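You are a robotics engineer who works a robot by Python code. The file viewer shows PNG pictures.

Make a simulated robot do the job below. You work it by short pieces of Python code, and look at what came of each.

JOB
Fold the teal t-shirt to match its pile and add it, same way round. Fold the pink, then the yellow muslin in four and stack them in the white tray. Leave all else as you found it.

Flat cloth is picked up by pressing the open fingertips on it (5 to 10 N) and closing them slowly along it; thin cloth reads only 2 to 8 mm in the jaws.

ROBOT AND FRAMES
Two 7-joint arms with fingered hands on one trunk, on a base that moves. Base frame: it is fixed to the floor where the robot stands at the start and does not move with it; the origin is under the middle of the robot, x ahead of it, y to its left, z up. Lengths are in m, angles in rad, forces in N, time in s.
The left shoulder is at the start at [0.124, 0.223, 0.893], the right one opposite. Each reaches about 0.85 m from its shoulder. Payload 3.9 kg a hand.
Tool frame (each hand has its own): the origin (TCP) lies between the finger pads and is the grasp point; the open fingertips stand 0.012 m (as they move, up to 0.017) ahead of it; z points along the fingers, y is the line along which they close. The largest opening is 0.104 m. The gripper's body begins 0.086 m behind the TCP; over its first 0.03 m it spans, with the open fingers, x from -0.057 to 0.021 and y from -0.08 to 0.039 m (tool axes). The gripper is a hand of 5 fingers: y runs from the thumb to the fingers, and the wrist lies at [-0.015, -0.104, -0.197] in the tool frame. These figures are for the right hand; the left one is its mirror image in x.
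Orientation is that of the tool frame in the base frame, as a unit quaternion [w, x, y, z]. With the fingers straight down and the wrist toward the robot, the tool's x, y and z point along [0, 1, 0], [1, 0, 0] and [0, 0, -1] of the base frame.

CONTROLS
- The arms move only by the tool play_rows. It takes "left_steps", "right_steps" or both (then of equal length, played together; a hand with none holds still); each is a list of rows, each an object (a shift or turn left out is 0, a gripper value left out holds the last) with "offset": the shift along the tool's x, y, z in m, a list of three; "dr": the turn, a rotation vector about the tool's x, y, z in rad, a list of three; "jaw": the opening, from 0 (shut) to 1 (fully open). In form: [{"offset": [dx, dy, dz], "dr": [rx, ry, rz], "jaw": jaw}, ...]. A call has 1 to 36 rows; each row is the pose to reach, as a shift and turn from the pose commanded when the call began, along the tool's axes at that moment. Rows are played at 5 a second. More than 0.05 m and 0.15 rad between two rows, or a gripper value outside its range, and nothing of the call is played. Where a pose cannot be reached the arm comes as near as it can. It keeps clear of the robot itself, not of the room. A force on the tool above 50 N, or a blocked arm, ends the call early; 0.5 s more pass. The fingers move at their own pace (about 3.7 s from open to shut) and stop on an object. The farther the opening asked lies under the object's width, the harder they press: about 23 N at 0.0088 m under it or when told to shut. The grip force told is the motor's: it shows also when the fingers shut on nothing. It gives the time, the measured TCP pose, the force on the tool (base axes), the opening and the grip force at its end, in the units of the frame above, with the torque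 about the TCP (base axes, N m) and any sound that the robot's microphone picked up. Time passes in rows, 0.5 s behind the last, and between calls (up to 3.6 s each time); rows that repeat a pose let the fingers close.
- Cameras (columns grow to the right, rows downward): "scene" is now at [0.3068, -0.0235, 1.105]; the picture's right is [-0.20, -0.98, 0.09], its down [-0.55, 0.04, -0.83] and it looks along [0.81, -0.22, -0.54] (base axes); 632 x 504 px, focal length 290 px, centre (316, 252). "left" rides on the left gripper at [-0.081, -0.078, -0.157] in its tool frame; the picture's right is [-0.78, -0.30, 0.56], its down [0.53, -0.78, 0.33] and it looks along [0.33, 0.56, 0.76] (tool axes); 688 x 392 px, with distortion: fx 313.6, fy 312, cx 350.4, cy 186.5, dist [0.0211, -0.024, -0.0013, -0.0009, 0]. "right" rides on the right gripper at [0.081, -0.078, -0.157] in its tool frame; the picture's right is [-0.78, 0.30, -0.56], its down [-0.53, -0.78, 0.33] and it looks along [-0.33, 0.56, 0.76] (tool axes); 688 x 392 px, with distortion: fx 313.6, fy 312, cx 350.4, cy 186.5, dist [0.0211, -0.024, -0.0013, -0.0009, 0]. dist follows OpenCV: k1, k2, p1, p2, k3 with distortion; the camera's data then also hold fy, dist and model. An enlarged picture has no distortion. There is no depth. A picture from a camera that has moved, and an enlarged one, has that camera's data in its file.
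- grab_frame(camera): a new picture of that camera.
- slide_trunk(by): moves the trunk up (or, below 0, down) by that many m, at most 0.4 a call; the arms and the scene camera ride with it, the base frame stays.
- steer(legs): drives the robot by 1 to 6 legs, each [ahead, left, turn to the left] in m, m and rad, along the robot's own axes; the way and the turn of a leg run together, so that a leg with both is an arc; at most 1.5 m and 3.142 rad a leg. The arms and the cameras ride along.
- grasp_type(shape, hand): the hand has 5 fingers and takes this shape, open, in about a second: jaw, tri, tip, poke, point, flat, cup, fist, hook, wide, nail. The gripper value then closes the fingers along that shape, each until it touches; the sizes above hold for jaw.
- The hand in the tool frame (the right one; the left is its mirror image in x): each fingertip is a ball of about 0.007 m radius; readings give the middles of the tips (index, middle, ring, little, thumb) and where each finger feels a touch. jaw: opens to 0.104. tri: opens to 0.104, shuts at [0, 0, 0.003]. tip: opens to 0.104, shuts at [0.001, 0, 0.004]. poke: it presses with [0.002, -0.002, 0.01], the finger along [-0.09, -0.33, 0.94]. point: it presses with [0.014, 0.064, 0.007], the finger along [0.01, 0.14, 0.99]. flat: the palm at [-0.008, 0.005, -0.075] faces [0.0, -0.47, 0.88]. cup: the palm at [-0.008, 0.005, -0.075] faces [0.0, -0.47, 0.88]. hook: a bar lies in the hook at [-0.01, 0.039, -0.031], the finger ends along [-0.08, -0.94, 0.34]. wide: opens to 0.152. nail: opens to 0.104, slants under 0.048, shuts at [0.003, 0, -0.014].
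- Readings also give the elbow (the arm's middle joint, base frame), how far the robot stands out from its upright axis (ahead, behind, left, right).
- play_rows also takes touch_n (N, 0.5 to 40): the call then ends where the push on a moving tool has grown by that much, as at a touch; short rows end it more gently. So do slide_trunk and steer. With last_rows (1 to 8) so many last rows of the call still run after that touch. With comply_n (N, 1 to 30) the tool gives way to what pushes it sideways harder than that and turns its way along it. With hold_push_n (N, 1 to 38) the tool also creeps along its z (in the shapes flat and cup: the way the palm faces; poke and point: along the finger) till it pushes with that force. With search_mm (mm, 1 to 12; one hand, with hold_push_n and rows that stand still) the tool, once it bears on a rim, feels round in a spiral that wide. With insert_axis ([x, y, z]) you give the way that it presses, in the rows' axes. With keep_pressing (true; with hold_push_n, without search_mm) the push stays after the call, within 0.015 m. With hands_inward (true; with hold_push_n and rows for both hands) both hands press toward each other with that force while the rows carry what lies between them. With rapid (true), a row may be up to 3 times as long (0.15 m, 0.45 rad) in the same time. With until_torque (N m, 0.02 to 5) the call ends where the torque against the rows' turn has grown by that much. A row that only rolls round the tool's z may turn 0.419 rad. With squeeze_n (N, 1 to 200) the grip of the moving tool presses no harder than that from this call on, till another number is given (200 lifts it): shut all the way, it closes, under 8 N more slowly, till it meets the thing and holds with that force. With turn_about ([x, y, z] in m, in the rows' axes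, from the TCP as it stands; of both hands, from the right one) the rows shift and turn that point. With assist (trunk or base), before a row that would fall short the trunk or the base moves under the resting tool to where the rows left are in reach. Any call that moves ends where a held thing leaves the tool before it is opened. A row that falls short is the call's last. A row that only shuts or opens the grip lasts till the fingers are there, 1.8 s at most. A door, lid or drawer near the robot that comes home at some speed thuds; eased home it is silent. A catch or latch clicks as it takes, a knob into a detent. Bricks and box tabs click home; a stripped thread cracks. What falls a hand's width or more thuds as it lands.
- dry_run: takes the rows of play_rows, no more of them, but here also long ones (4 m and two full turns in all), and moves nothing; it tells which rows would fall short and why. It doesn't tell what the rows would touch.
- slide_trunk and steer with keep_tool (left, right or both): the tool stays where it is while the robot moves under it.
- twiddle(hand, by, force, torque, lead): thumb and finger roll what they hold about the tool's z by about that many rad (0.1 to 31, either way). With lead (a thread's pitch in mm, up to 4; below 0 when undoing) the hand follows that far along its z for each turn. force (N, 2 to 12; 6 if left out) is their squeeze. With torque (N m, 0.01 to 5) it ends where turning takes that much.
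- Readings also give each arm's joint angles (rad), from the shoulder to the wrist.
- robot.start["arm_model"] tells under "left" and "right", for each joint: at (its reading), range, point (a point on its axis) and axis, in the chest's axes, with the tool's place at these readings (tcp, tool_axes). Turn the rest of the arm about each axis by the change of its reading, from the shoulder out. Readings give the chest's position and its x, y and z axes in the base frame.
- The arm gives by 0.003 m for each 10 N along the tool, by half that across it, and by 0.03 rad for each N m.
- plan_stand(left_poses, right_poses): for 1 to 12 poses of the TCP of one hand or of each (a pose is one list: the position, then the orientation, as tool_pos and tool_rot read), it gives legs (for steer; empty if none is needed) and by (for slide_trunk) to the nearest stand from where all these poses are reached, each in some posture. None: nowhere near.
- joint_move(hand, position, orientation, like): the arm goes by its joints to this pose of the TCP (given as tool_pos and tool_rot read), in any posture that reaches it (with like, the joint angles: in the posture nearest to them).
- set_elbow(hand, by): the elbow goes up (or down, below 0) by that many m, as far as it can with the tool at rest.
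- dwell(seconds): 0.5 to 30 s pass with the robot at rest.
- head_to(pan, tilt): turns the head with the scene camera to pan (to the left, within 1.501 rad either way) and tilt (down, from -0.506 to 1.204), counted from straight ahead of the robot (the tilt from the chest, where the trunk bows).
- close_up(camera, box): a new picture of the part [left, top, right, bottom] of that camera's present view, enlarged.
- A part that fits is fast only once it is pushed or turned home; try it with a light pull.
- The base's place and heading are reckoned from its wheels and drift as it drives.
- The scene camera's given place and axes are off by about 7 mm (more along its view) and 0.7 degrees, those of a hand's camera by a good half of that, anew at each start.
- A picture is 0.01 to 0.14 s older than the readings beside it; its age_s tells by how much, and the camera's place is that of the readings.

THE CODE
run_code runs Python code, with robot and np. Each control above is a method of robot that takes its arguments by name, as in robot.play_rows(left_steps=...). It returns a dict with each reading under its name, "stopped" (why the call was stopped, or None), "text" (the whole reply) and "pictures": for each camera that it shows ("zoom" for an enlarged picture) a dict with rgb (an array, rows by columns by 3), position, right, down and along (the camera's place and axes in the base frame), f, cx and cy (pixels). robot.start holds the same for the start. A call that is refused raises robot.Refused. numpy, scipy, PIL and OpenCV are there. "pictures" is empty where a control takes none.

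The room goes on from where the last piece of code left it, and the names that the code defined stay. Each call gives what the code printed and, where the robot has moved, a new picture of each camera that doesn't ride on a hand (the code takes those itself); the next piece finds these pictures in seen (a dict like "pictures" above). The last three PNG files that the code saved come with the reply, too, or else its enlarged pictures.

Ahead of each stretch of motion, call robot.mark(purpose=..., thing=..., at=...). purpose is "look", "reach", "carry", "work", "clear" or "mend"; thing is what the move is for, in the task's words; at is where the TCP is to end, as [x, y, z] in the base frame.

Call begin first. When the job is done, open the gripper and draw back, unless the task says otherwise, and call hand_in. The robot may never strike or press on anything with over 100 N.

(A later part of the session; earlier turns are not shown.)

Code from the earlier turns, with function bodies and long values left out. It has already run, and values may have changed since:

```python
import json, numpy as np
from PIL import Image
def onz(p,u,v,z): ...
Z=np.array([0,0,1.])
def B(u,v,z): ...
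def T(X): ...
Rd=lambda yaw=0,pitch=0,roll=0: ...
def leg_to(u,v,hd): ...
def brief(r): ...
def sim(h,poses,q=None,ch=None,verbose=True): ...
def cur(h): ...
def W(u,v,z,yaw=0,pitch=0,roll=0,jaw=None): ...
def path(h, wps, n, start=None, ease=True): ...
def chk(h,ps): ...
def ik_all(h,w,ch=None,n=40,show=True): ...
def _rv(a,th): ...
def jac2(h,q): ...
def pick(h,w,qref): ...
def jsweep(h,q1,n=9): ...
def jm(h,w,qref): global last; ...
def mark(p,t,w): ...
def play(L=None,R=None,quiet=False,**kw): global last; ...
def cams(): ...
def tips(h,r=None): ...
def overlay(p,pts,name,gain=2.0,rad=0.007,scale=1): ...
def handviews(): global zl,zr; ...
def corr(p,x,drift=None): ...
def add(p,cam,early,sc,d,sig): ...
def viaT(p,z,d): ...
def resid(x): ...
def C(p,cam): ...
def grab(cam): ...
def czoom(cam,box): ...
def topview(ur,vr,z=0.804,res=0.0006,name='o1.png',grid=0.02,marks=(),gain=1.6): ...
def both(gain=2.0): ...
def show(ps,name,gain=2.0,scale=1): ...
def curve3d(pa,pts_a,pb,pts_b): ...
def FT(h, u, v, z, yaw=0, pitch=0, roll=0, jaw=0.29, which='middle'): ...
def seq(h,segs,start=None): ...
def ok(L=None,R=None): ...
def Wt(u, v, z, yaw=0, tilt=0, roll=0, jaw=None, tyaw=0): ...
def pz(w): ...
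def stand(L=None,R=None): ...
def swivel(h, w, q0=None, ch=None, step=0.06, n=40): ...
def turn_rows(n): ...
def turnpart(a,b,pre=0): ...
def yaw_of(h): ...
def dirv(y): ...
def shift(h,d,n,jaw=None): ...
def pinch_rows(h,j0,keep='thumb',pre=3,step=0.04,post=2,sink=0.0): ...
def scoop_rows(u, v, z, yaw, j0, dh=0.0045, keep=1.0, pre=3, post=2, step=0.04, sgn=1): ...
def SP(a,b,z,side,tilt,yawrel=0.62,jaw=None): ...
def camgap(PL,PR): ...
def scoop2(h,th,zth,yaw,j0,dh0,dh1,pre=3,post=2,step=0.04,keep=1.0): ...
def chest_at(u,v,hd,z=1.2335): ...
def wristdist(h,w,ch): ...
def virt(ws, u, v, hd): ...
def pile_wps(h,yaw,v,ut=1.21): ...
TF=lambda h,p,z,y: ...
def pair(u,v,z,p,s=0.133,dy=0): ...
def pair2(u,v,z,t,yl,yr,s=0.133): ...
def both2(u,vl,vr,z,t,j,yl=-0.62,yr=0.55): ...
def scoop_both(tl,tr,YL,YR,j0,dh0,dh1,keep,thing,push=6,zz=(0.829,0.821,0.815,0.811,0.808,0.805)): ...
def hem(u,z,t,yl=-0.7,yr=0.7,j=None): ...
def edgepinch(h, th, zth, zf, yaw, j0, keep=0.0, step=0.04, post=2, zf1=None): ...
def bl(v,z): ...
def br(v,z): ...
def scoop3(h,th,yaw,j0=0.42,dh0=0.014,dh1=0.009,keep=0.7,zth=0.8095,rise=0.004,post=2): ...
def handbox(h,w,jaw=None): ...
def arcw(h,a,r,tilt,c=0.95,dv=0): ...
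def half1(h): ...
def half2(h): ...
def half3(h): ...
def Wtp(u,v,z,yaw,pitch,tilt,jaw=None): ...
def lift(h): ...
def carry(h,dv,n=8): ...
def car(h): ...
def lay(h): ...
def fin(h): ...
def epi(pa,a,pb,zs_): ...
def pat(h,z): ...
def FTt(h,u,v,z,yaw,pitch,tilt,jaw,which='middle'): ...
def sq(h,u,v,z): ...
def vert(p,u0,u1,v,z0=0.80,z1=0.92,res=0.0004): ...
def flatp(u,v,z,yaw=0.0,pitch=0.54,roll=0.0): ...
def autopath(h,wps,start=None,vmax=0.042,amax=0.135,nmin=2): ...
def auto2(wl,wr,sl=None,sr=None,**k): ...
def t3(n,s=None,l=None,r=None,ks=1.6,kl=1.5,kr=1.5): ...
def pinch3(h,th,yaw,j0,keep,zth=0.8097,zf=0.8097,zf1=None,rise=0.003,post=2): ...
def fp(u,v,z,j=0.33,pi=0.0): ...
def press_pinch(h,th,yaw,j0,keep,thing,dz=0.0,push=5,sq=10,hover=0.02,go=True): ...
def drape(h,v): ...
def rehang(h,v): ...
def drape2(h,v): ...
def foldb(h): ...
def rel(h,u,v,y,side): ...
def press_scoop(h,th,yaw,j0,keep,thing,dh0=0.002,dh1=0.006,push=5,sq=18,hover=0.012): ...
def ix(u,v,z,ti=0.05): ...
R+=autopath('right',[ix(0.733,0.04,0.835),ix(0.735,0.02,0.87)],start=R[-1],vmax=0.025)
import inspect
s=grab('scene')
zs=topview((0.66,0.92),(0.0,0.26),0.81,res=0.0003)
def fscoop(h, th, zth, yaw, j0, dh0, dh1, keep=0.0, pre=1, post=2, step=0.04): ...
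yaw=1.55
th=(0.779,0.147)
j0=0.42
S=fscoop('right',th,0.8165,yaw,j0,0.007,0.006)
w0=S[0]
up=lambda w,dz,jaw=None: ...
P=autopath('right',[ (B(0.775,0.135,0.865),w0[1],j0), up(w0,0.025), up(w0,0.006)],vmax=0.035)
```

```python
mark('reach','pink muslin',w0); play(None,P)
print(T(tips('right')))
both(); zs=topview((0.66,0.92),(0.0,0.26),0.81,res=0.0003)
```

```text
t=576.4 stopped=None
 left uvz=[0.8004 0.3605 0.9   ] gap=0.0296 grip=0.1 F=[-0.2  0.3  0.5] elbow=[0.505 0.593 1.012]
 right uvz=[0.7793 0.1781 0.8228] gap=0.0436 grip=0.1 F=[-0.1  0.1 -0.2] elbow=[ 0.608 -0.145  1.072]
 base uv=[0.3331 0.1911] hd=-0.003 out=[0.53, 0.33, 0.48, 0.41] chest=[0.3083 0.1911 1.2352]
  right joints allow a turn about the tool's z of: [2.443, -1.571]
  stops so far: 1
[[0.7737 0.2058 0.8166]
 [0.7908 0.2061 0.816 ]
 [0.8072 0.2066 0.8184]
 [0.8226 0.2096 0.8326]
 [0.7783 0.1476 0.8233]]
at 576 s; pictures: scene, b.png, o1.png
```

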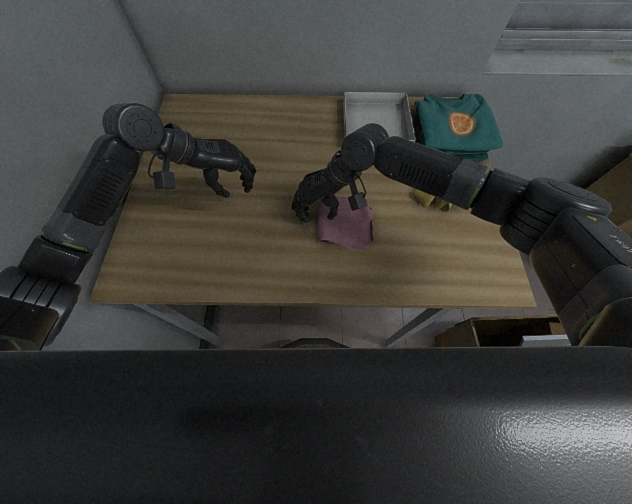

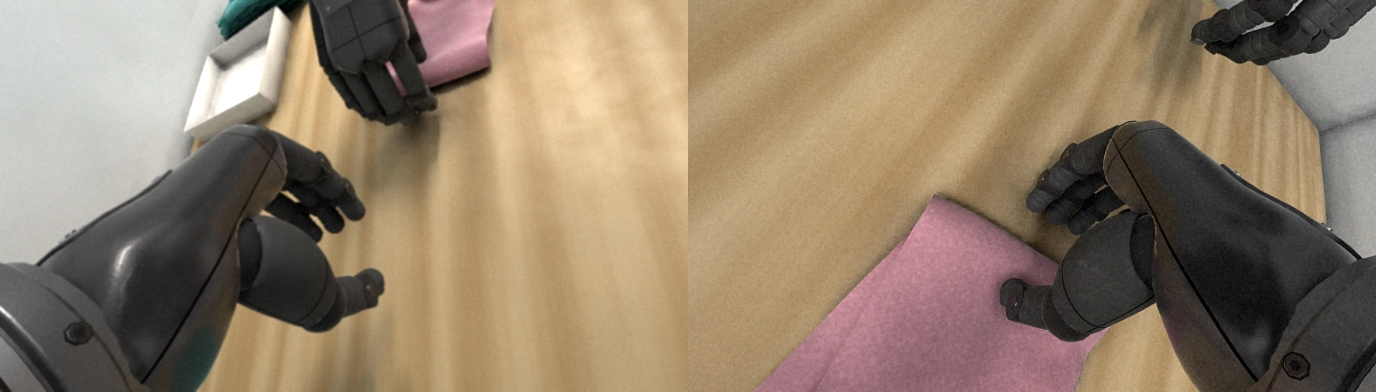

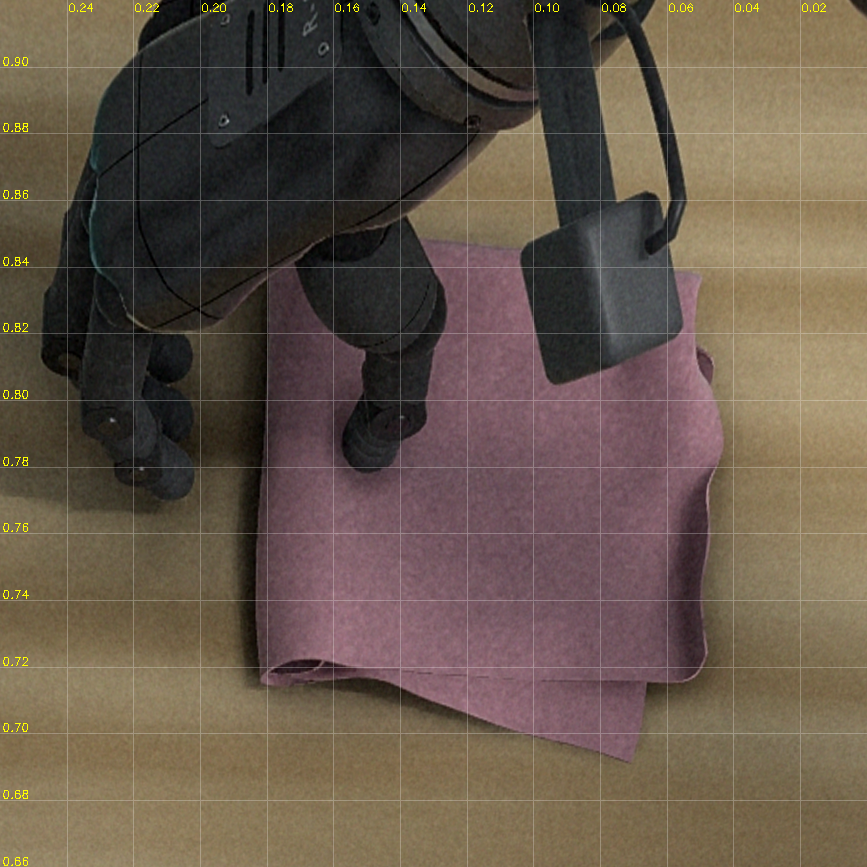

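```python
S=fscoop('right',(0.779,0.146),0.8155,yaw,j0,0.0068,0.0060,pre=2,post=2)
mark('work','pink muslin',S[-1]); r=play(None,S,squeeze_n=14)
print(T(tips('right')))
both(); zs=topview((0.66,0.92),(0.0,0.26),0.81,res=0.0003)
```

```text
t=580.2 stopped=None
 left uvz=[0.8005 0.3604 0.9   ] gap=0.0296 grip=0.0 F=[-0.5  0.3  0.4] elbow=[0.505 0.592 1.012]
 right uvz=[0.7787 0.1554 0.8154] gap=0.0082 grip=13.9 F=[ 0.3  0.2 -0.3] elbow=[ 0.618 -0.139  1.085]
 base uv=[0.3331 0.1911] hd=-0.003 out=[0.53, 0.33, 0.48, 0.4] chest=[0.3081 0.1911 1.2358]
  left_mean force: [-0.32, 0.35, 0.4]
  right_mean force: [-0.02, 0.02, -0.03]
  right joints allow a turn about the tool's z of: [2.269, -1.396]
  stops so far: 1
[[0.7727 0.1648 0.8079]
 [0.7903 0.1649 0.8098]
 [0.8063 0.1613 0.8121]
 [0.8216 0.1655 0.8244]
 [0.7769 0.1519 0.8157]]
at 580 s; pictures: scene, b.png, o1.png
```

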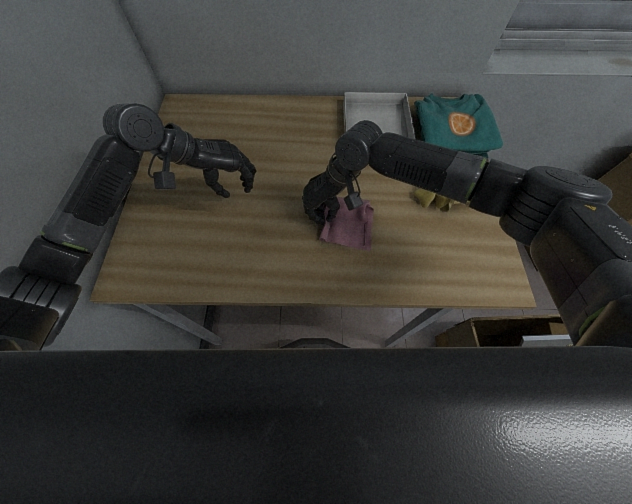

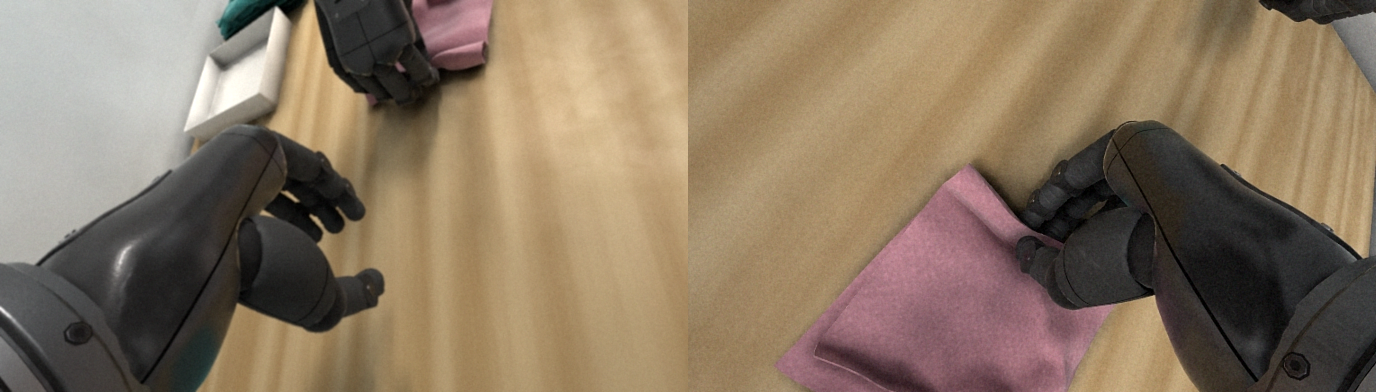

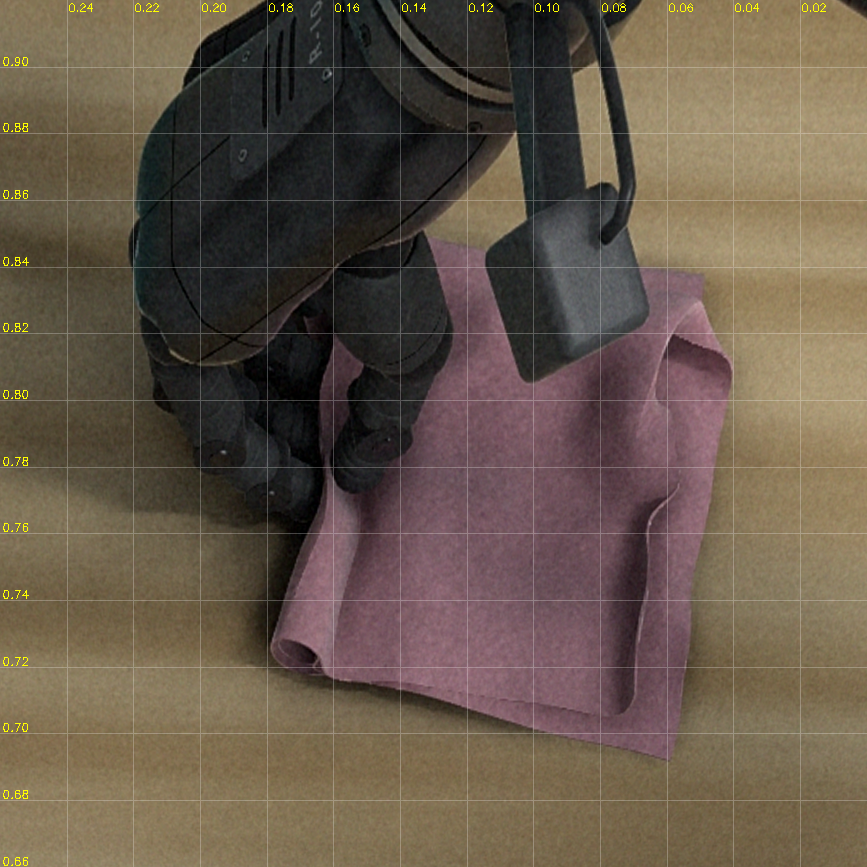

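```python
zr=czoom('right',[80,140,440,392]); zl=czoom('left',[340,0,520,125]); zs=czoom('scene',[300,180,390,260])
show([zr],'a.png',gain=2.0,scale=1.5); show([zl],'c.png',gain=1.8,scale=1.3); show([zs],'d.png',gain=2.2,scale=1.5)
```

```text
at 580 s; pictures: a.png, c.png, d.png
```

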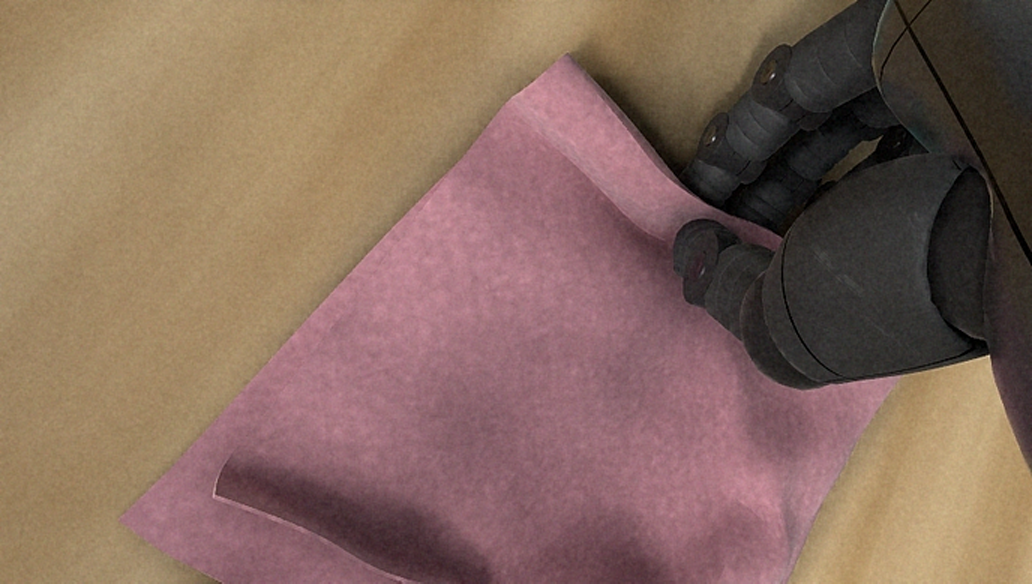

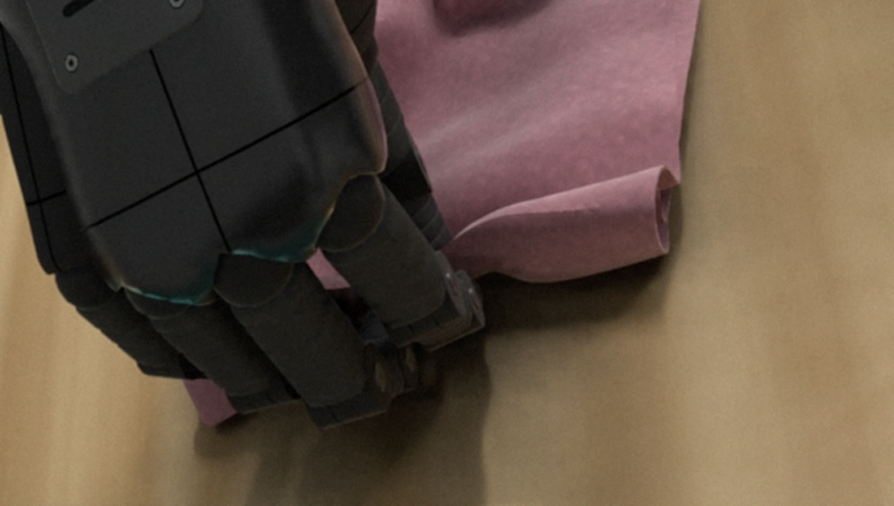

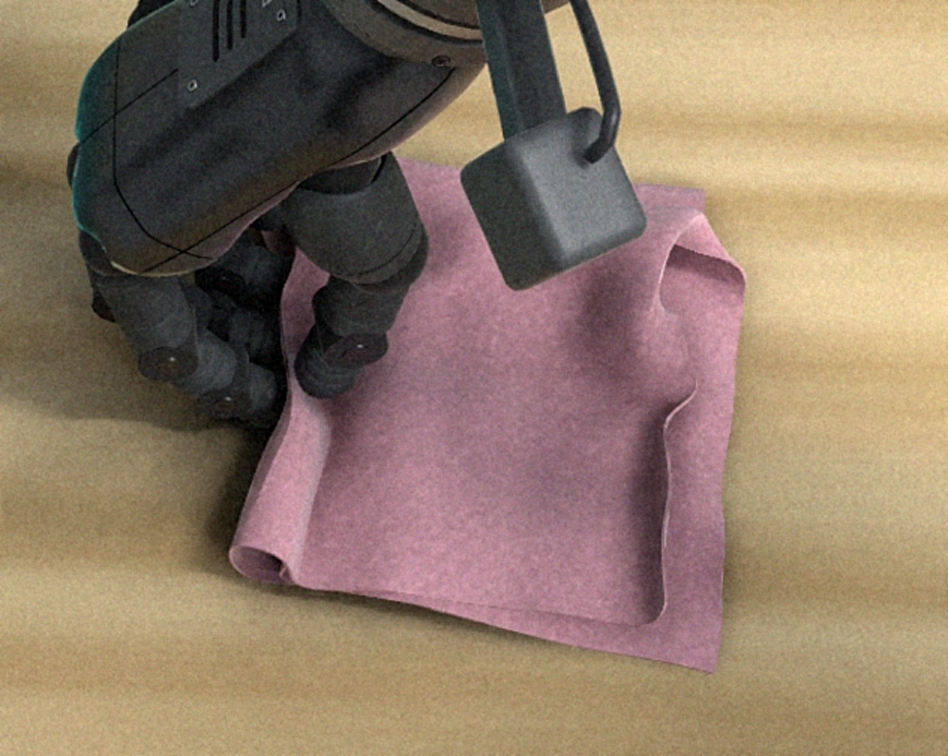

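```python
p,R0=cur('right'); t=T(p)
w=Wtp(0.779,0.140,0.868,1.55,-0.2,0,0)
P=autopath('right',[w],vmax=0.02); print(len(P),ok(None,P))
mark('carry','pink muslin',w); r=play(None,P)
zr=czoom('right',[80,100,480,392]); zl=czoom('left',[320,0,540,140]); zs=czoom('scene',[300,170,400,260])
show([zr],'a.png',gain=2.0,scale=1.3); show([zl],'c.png',gain=1.8,scale=1.3); show([zs],'d.png',gain=2.2,scale=1.5)
```

```text
4 True
t=581.4 stopped=None
 left uvz=[0.8005 0.3603 0.9   ] gap=0.0296 grip=0.2 F=[-0.5  0.4  0.3] elbow=[0.505 0.593 1.012]
 right uvz=[0.7791 0.1405 0.8687] gap=0.0084 grip=13.6 F=[-0.3 -0.1 -0.7] elbow=[ 0.615 -0.168  1.104]
 base uv=[0.3331 0.1911] hd=-0.003 out=[0.53, 0.33, 0.48, 0.43] chest=[0.3082 0.191  1.2358]
  right joints allow a turn about the tool's z of: [2.094, -2.443]
  stops so far: 1
at 582 s; pictures: scene, a.png, c.png, d.png
```

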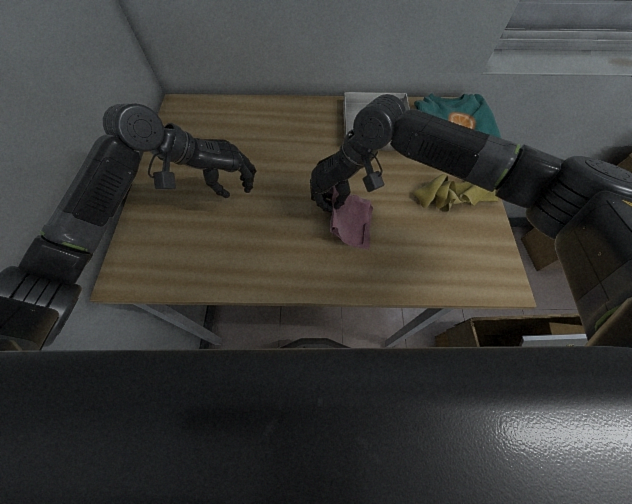

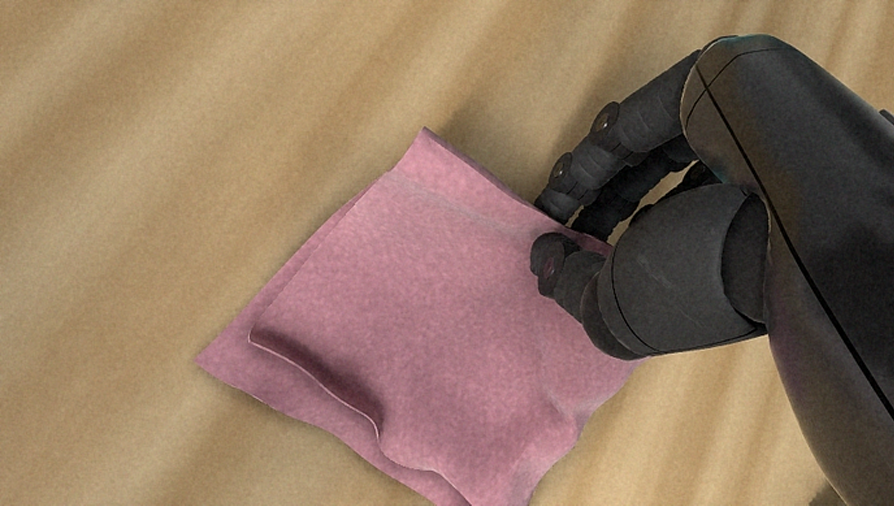

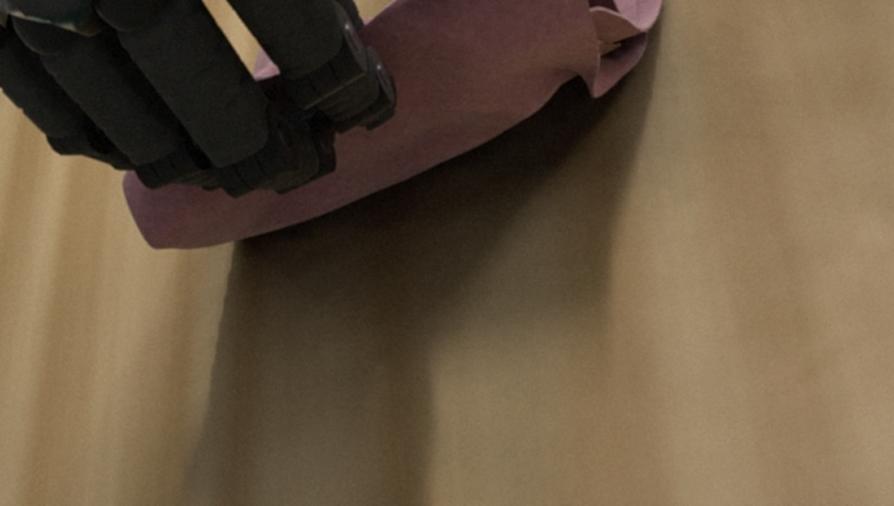

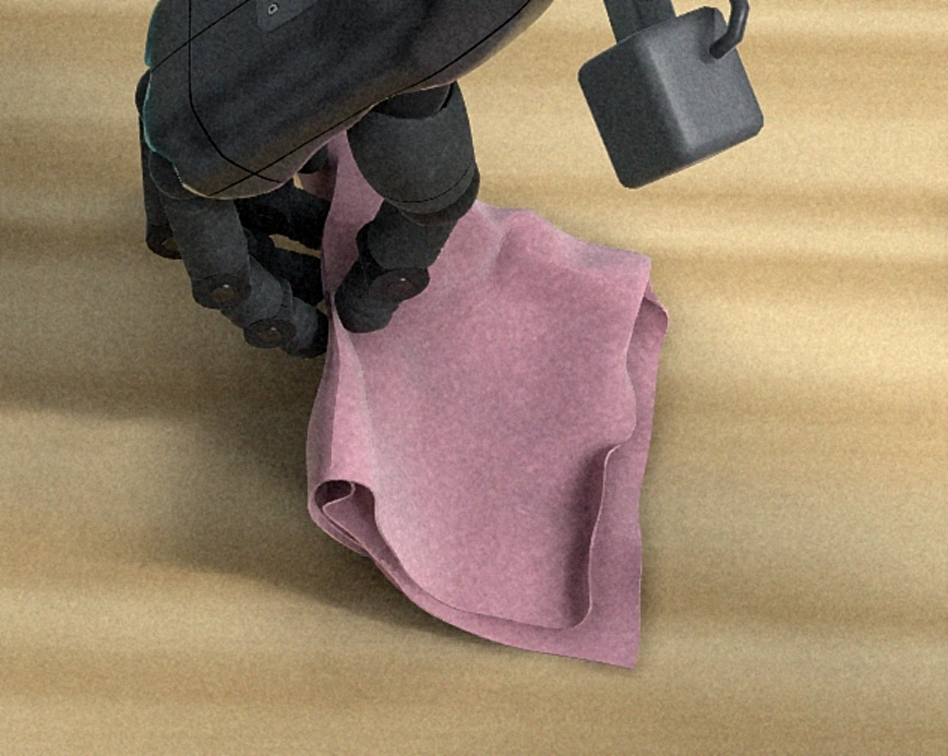

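```python
w=Wtp(0.775,0.095,0.945,1.45,-0.2,0,0)
P=autopath('right',[w],vmax=0.022); print(len(P),ok(None,P))
mark('carry','pink muslin',w); r=play(None,P)
zr=czoom('right',[80,100,480,392]); zs=czoom('scene',[310,150,420,260])
show([zr],'a.png',gain=2.0,scale=1.3); both(); show([zs],'d.png',gain=2.2,scale=1.5)
```

```text
6 True
t=583.2 stopped=None
 left uvz=[0.8005 0.36   0.9002] gap=0.0296 grip=0.0 F=[-0.4  0.3  0.2] elbow=[0.505 0.592 1.012]
 right uvz=[0.7754 0.0938 0.9445] gap=0.0084 grip=14.2 F=[-0.2 -0.3 -0.6] elbow=[ 0.602 -0.215  1.141]
 base uv=[0.3331 0.1911] hd=-0.003 out=[0.53, 0.33, 0.48, 0.48] chest=[0.3081 0.1906 1.2353]
  right joints allow a turn about the tool's z of: [3.142, -2.618]
  stops so far: 1
at 584 s; pictures: scene, a.png, b.png, d.png
```

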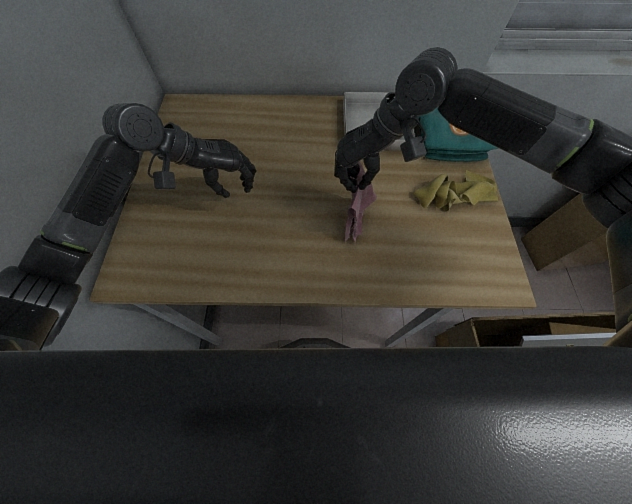

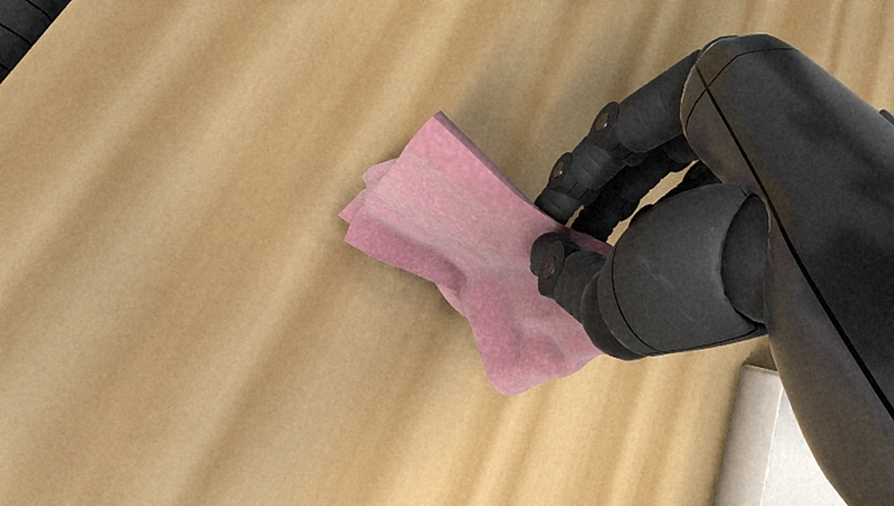

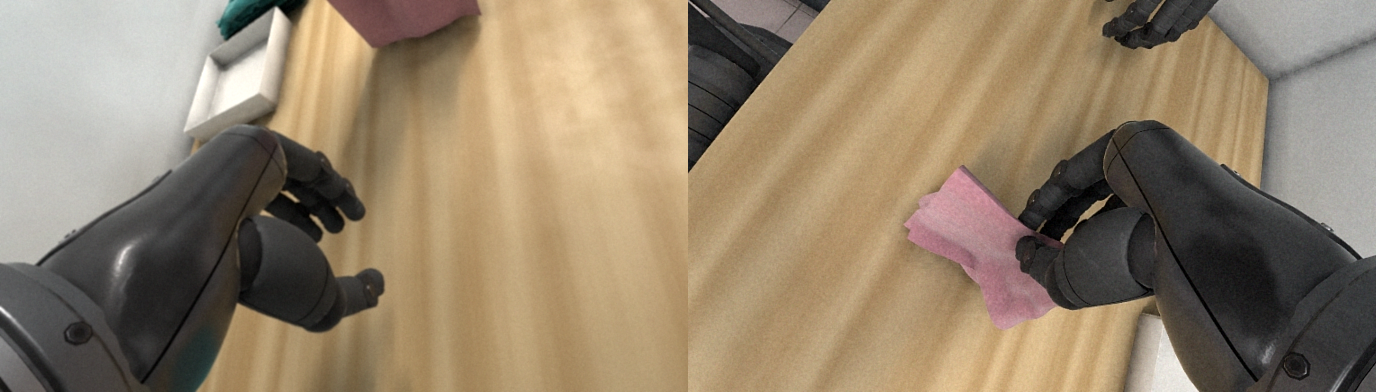

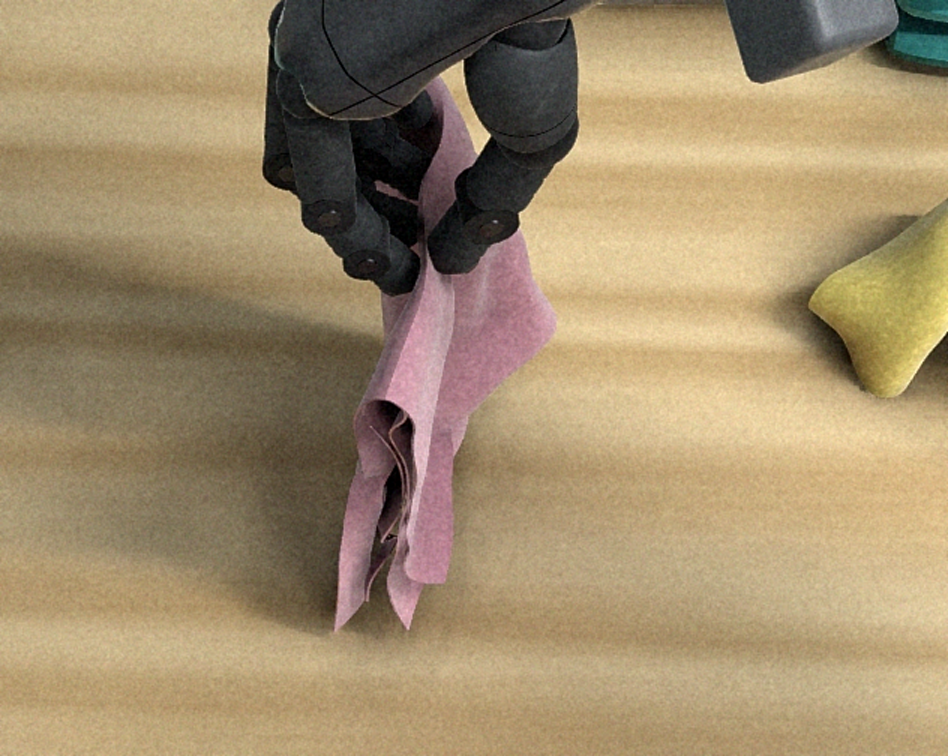

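```python
t3('top corner',s=(444,583),r=(345,240),ks=1.5,kr=1.3)
t3('2nd corner',s=(409,629),r=(338,215),ks=1.5,kr=1.3)
t3('far corner',s=(556,325),r=(503,396),ks=1.5,kr=1.3)
t3('fold near',s=(383,402),r=(440,113),ks=1.5,kr=1.3)
w=Wtp(0.745,0.015,0.965,0.0,-0.2,0,0)
P=autopath('right',[w],vmax=0.02,amax=0.12); print(len(P),ok(None,P)); o=sim('right',P)
# after the drive
ws=[Wtp(0.99,0.012,0.93,0,-0.2,0,0),Wtp(1.05,0.012,0.895,0,-0.2,0,0),Wtp(1.10,0.012,0.86,0,-0.2,0,0),Wtp(1.16,0.012,0.825,0,-0.25,0,0)]
for ub in (0.50,0.53,0.56):
    V_=virt(ws,ub,0.191,-0.003); PP=path('right',V_,14,start=P[-1]); print(ub); sim('right',PP,q=o[-1][3])
```

```text
top corner [0.7205 0.0793 0.833 ] [0.0037, 0.0037]
2nd corner [0.7136 0.09   0.8138] [0.0028, 0.0028]
far corner [0.8239 0.0333 0.8368] [0.0025, 0.0025]
fold near [0.7172 0.1159 0.9469] [0.0005, 0.0005]
19 True
right maxerr 0.0002 elbow max v -0.217 min z 1.141 wrist max v 0.026 end elbow [ 0.551 -0.272  1.147] q [ 1.14  0.88 -1.25  2.12  0.92 -1.52  1.17]
0.5
right maxerr 0.0002 elbow max v -0.053 min z 1.112 wrist max v -0.001 end elbow [ 0.653 -0.053  1.123] q [ 1.21  0.12 -1.25  0.37  1.07 -0.94  0.28]
0.53
right maxerr 0.0003 elbow max v -0.114 min z 1.107 wrist max v -0.001 end elbow [ 0.636 -0.114  1.108] q [ 1.15  0.31 -1.3   0.78  0.99 -1.02  0.52]
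0.56
right maxerr 0.0003 elbow max v -0.148 min z 1.103 wrist max v -0.001 end elbow [ 0.622 -0.148  1.103] q [ 1.11  0.42 -1.32  1.02  0.94 -1.07  0.66]
at 584 s; pictures: scene
```

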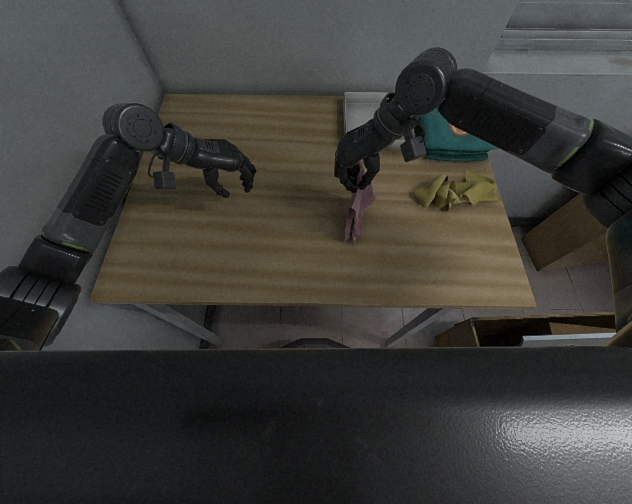

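```python
w=Wtp(0.735,0.015,0.965,0.0,-0.2,0,0)
P=autopath('right',[w],vmax=0.02,amax=0.14); print(len(P),ok(None,P))
mark('carry','pink muslin',w); r=play(None,P,quiet=True)
mark('carry','pink muslin',Wtp(0.952,0.015,0.965,0,-0.2,0,0)); r=robot.steer(legs=[leg_to(0.55,0.191,-0.003)]); last=r; brief(r)
both(); s=grab('scene'); show([s],'s.png',gain=1.6,scale=2)
```

```text
16 True
t=590.7 stopped=None
 left uvz=[1.0143 0.3584 0.8995] gap=0.0296 grip=0.1 F=[-0.3 -0.1  0.4] elbow=[0.719 0.592 1.012]
 right uvz=[0.9477 0.0145 0.9636] gap=0.0080 grip=14.4 F=[ 0.1 -0.1 -0.8] elbow=[ 0.758 -0.275  1.143]
 base uv=[0.5481 0.1948] hd=-0.001 out=[0.53, 0.33, 0.48, 0.54] chest=[0.5212 0.1901 1.2358]
  stops so far: 1
at 592 s; pictures: scene, b.png, s.png
```

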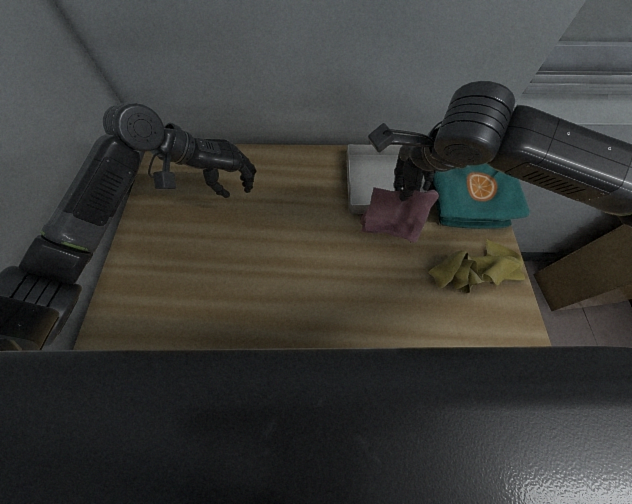

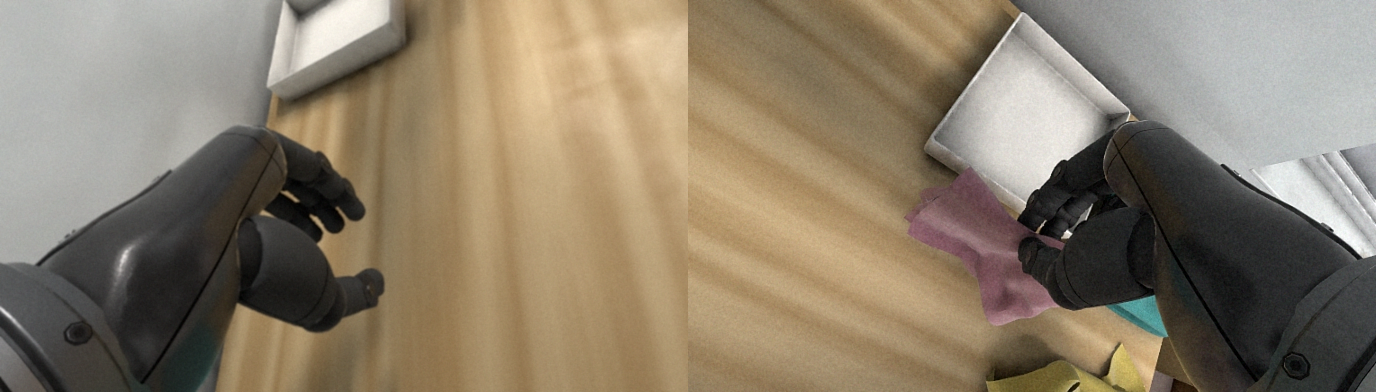

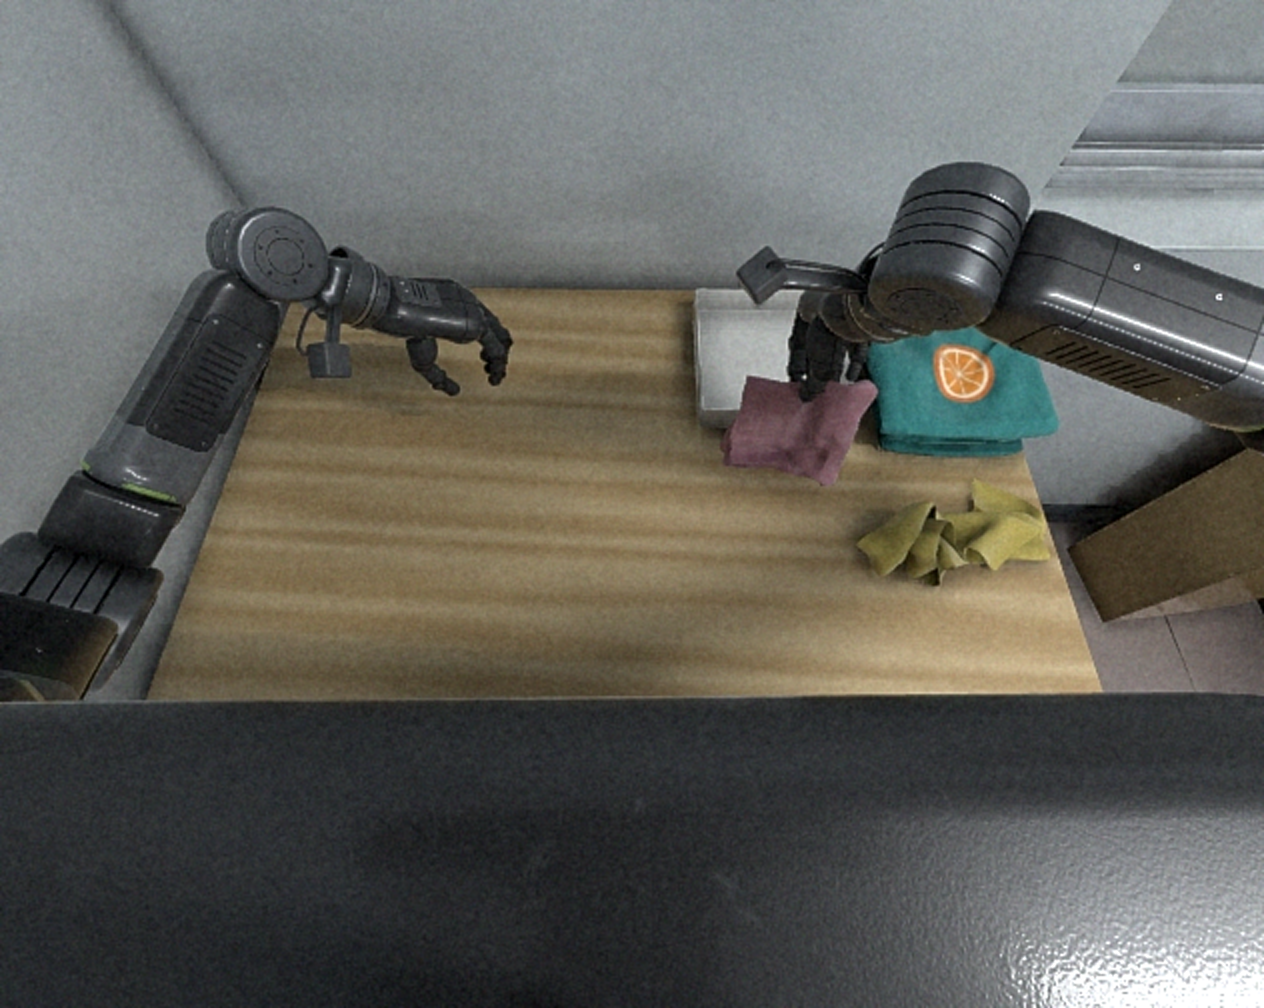

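```python
zs=czoom('scene',[335,135,455,250]); zr=czoom('right',[200,0,480,340]); zl=czoom('left',[250,0,430,120])
show([zs],'a.png',gain=1.8,scale=1.6); show([zr],'c.png',gain=1.6,scale=2.0); show([zl],'d.png',gain=1.5,scale=1.5)
```

```text
at 593 s; pictures: a.png, c.png, d.png
```

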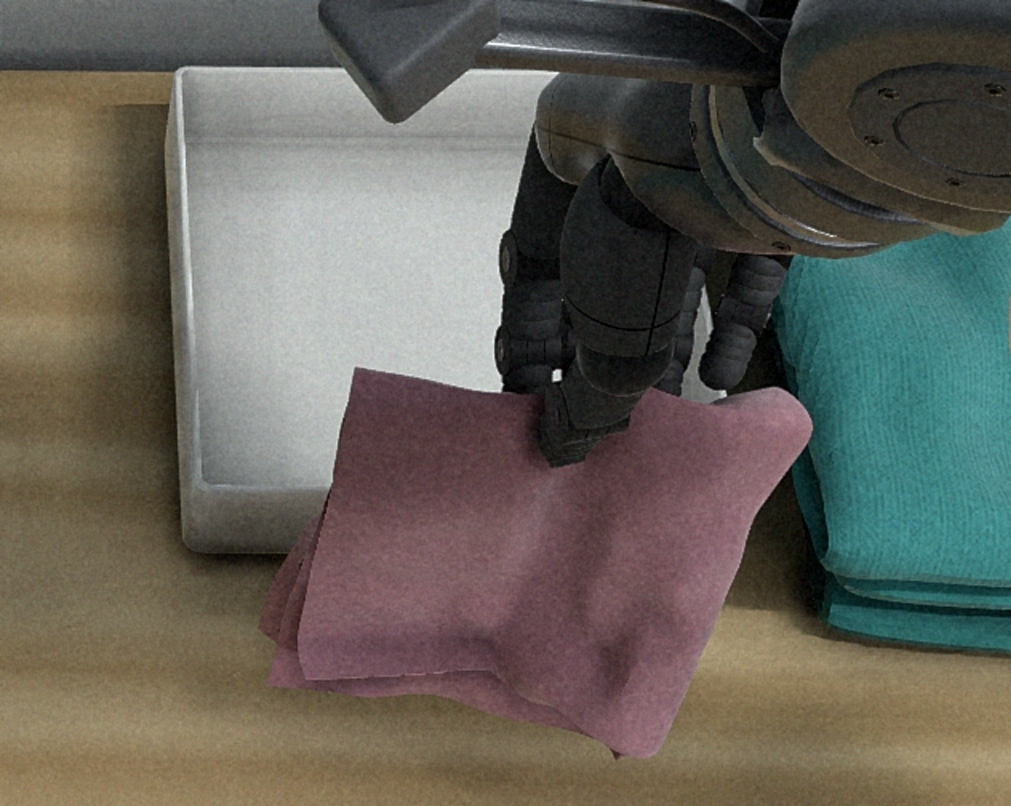

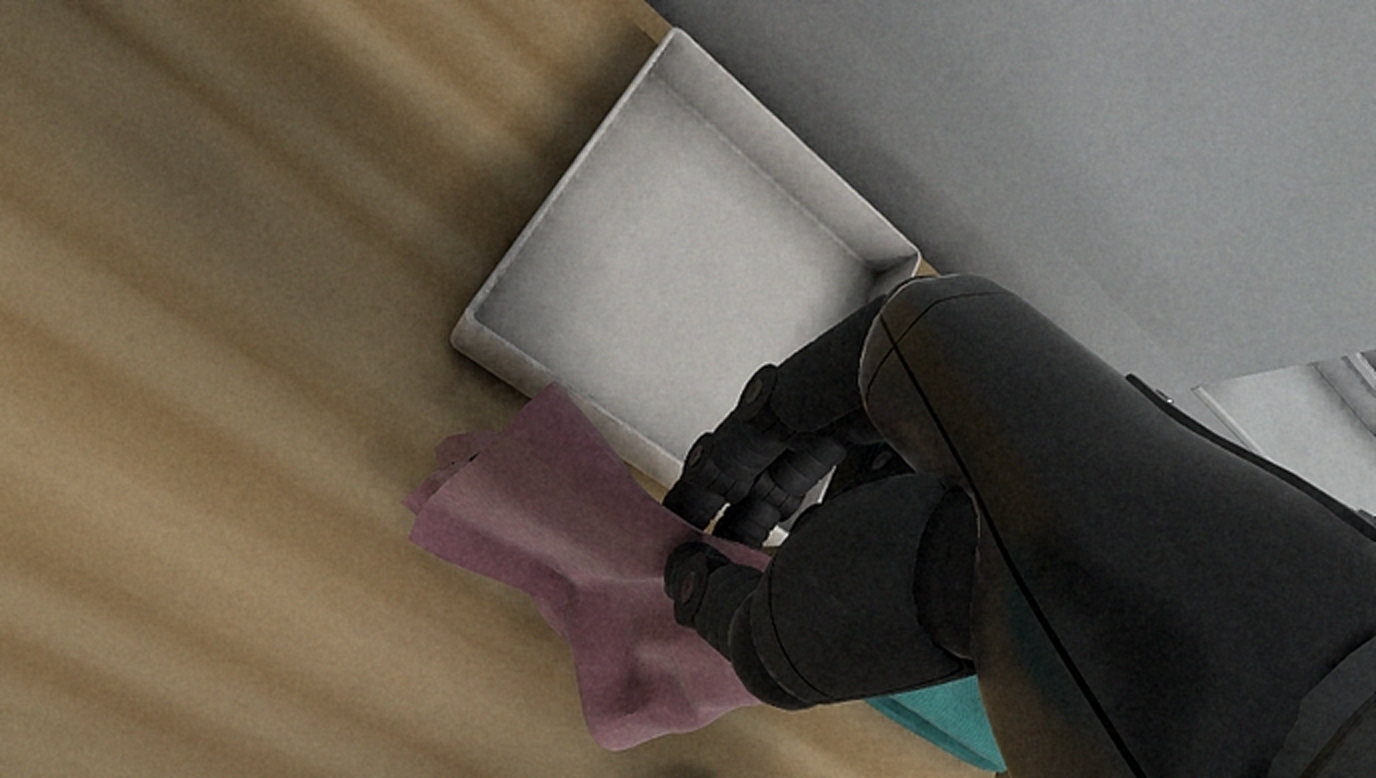

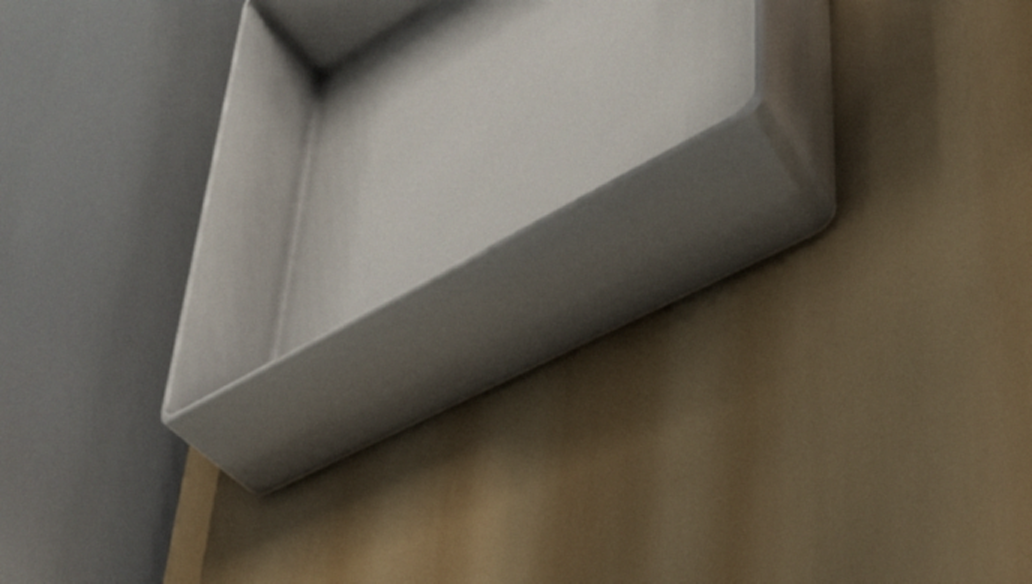

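```python
k=dict(ks=1.6,kl=1.5,kr=2.0)
t3('far left rim',s=(180,70),l=(166,415),r=(676,31),**k)
t3('near left rim',s=(198,487),l=(757,107),r=(469,315),**k)
t3('far right rim',l=(247,2),r=(918,256),**k)
t3('far right floor',l=(320,78),r=(877,272),**k)
t3('near left foot',s=(188,548),l=(832,222),r=(453,343),**k)
t3('fold left',s=(356,369),r=(555,383),**k)
t3('top corner',s=(303,679),r=(411,540),**k)
t3('2nd corner',s=(269,686),r=(402,502),**k)
t3('right low',s=(645,755),r=(612,750),**k)
print(T(onz(zs,800/1.6,400/1.6,0.96)) if True else '')
```

```text
far left rim [1.2107 0.0928 0.8394] [0.0005, 0.0015, 0.0011]
near left rim [1.0169 0.0977 0.8371] [0.0004, 0.0013, 0.0014]
far right rim [ 1.2112 -0.0957  0.8359] [0.0028, 0.0028]
far right floor [ 1.2086 -0.0916  0.8034] [0.0014, 0.0014]
near left foot [1.0165 0.0972 0.7992] [0.0006, 0.0016, 0.0021]
fold left [0.9622 0.0718 0.9694] [0.0009, 0.0009]
top corner [0.9246 0.0726 0.8638] [0.0014, 0.0014]
2nd corner [0.9372 0.0796 0.8377] [0.0004, 0.0004]
right low [ 0.8913 -0.0253  0.8745] [0.0003, 0.0003]
[ 0.958  -0.0528  0.96  ]
at 593 s; pictures: none, as the robot has not moved
```

```python
vv=0.004
ws=[Wtp(1.000,vv,0.940,0,-0.2,0,0),Wtp(1.04,vv,0.915,0,-0.2,0,0),Wtp(1.08,vv,0.885,0,-0.2,0,0),Wtp(1.12,vv,0.856,0,-0.2,0,0),Wtp(1.148,vv,0.838,0,-0.2,0,0),Wtp(1.168,vv,0.828,0,-0.2,0,0)]
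P=autopath('right',ws,vmax=0.022); print(len(P)); sim('right',P)
if ok(None,P):
    mark('carry','pink muslin',ws[-1]); r=play(None,P)
zr=czoom('right',[100,60,500,392]); zs=czoom('scene',[335,135,455,250]); zl=czoom('left',[250,0,430,120])
show([zs],'a.png',gain=1.8,scale=1.6); show([zr],'c.png',gain=1.6,scale=1.5); show([zl],'d.png',gain=1.5,scale=1.5)
```

```text
18
right maxerr 0.0003 elbow max v -0.140 min z 1.102 wrist max v -0.003 end elbow [ 0.837 -0.14   1.102] q [ 1.11  0.39 -1.28  0.93  0.92 -1.02  0.61]
t=596.8 stopped=None
 left uvz=[1.0134 0.3587 0.9   ] gap=0.0296 grip=0.1 F=[-0.3  0.2  0.3] elbow=[0.719 0.592 1.012]
 right uvz=[1.1673 0.0046 0.8292] gap=0.0080 grip=14.4 F=[-0.2 -0.1 -0.1] elbow=[ 0.835 -0.144  1.101]
 base uv=[0.5481 0.1948] hd=-0.001 out=[0.68, 0.33, 0.48, 0.41] chest=[0.5209 0.1906 1.236 ]
  right joints allow a turn about the tool's z of: [1.047, -0.873]
  stops so far: 1
at 597 s; pictures: scene, a.png, c.png, d.png
```

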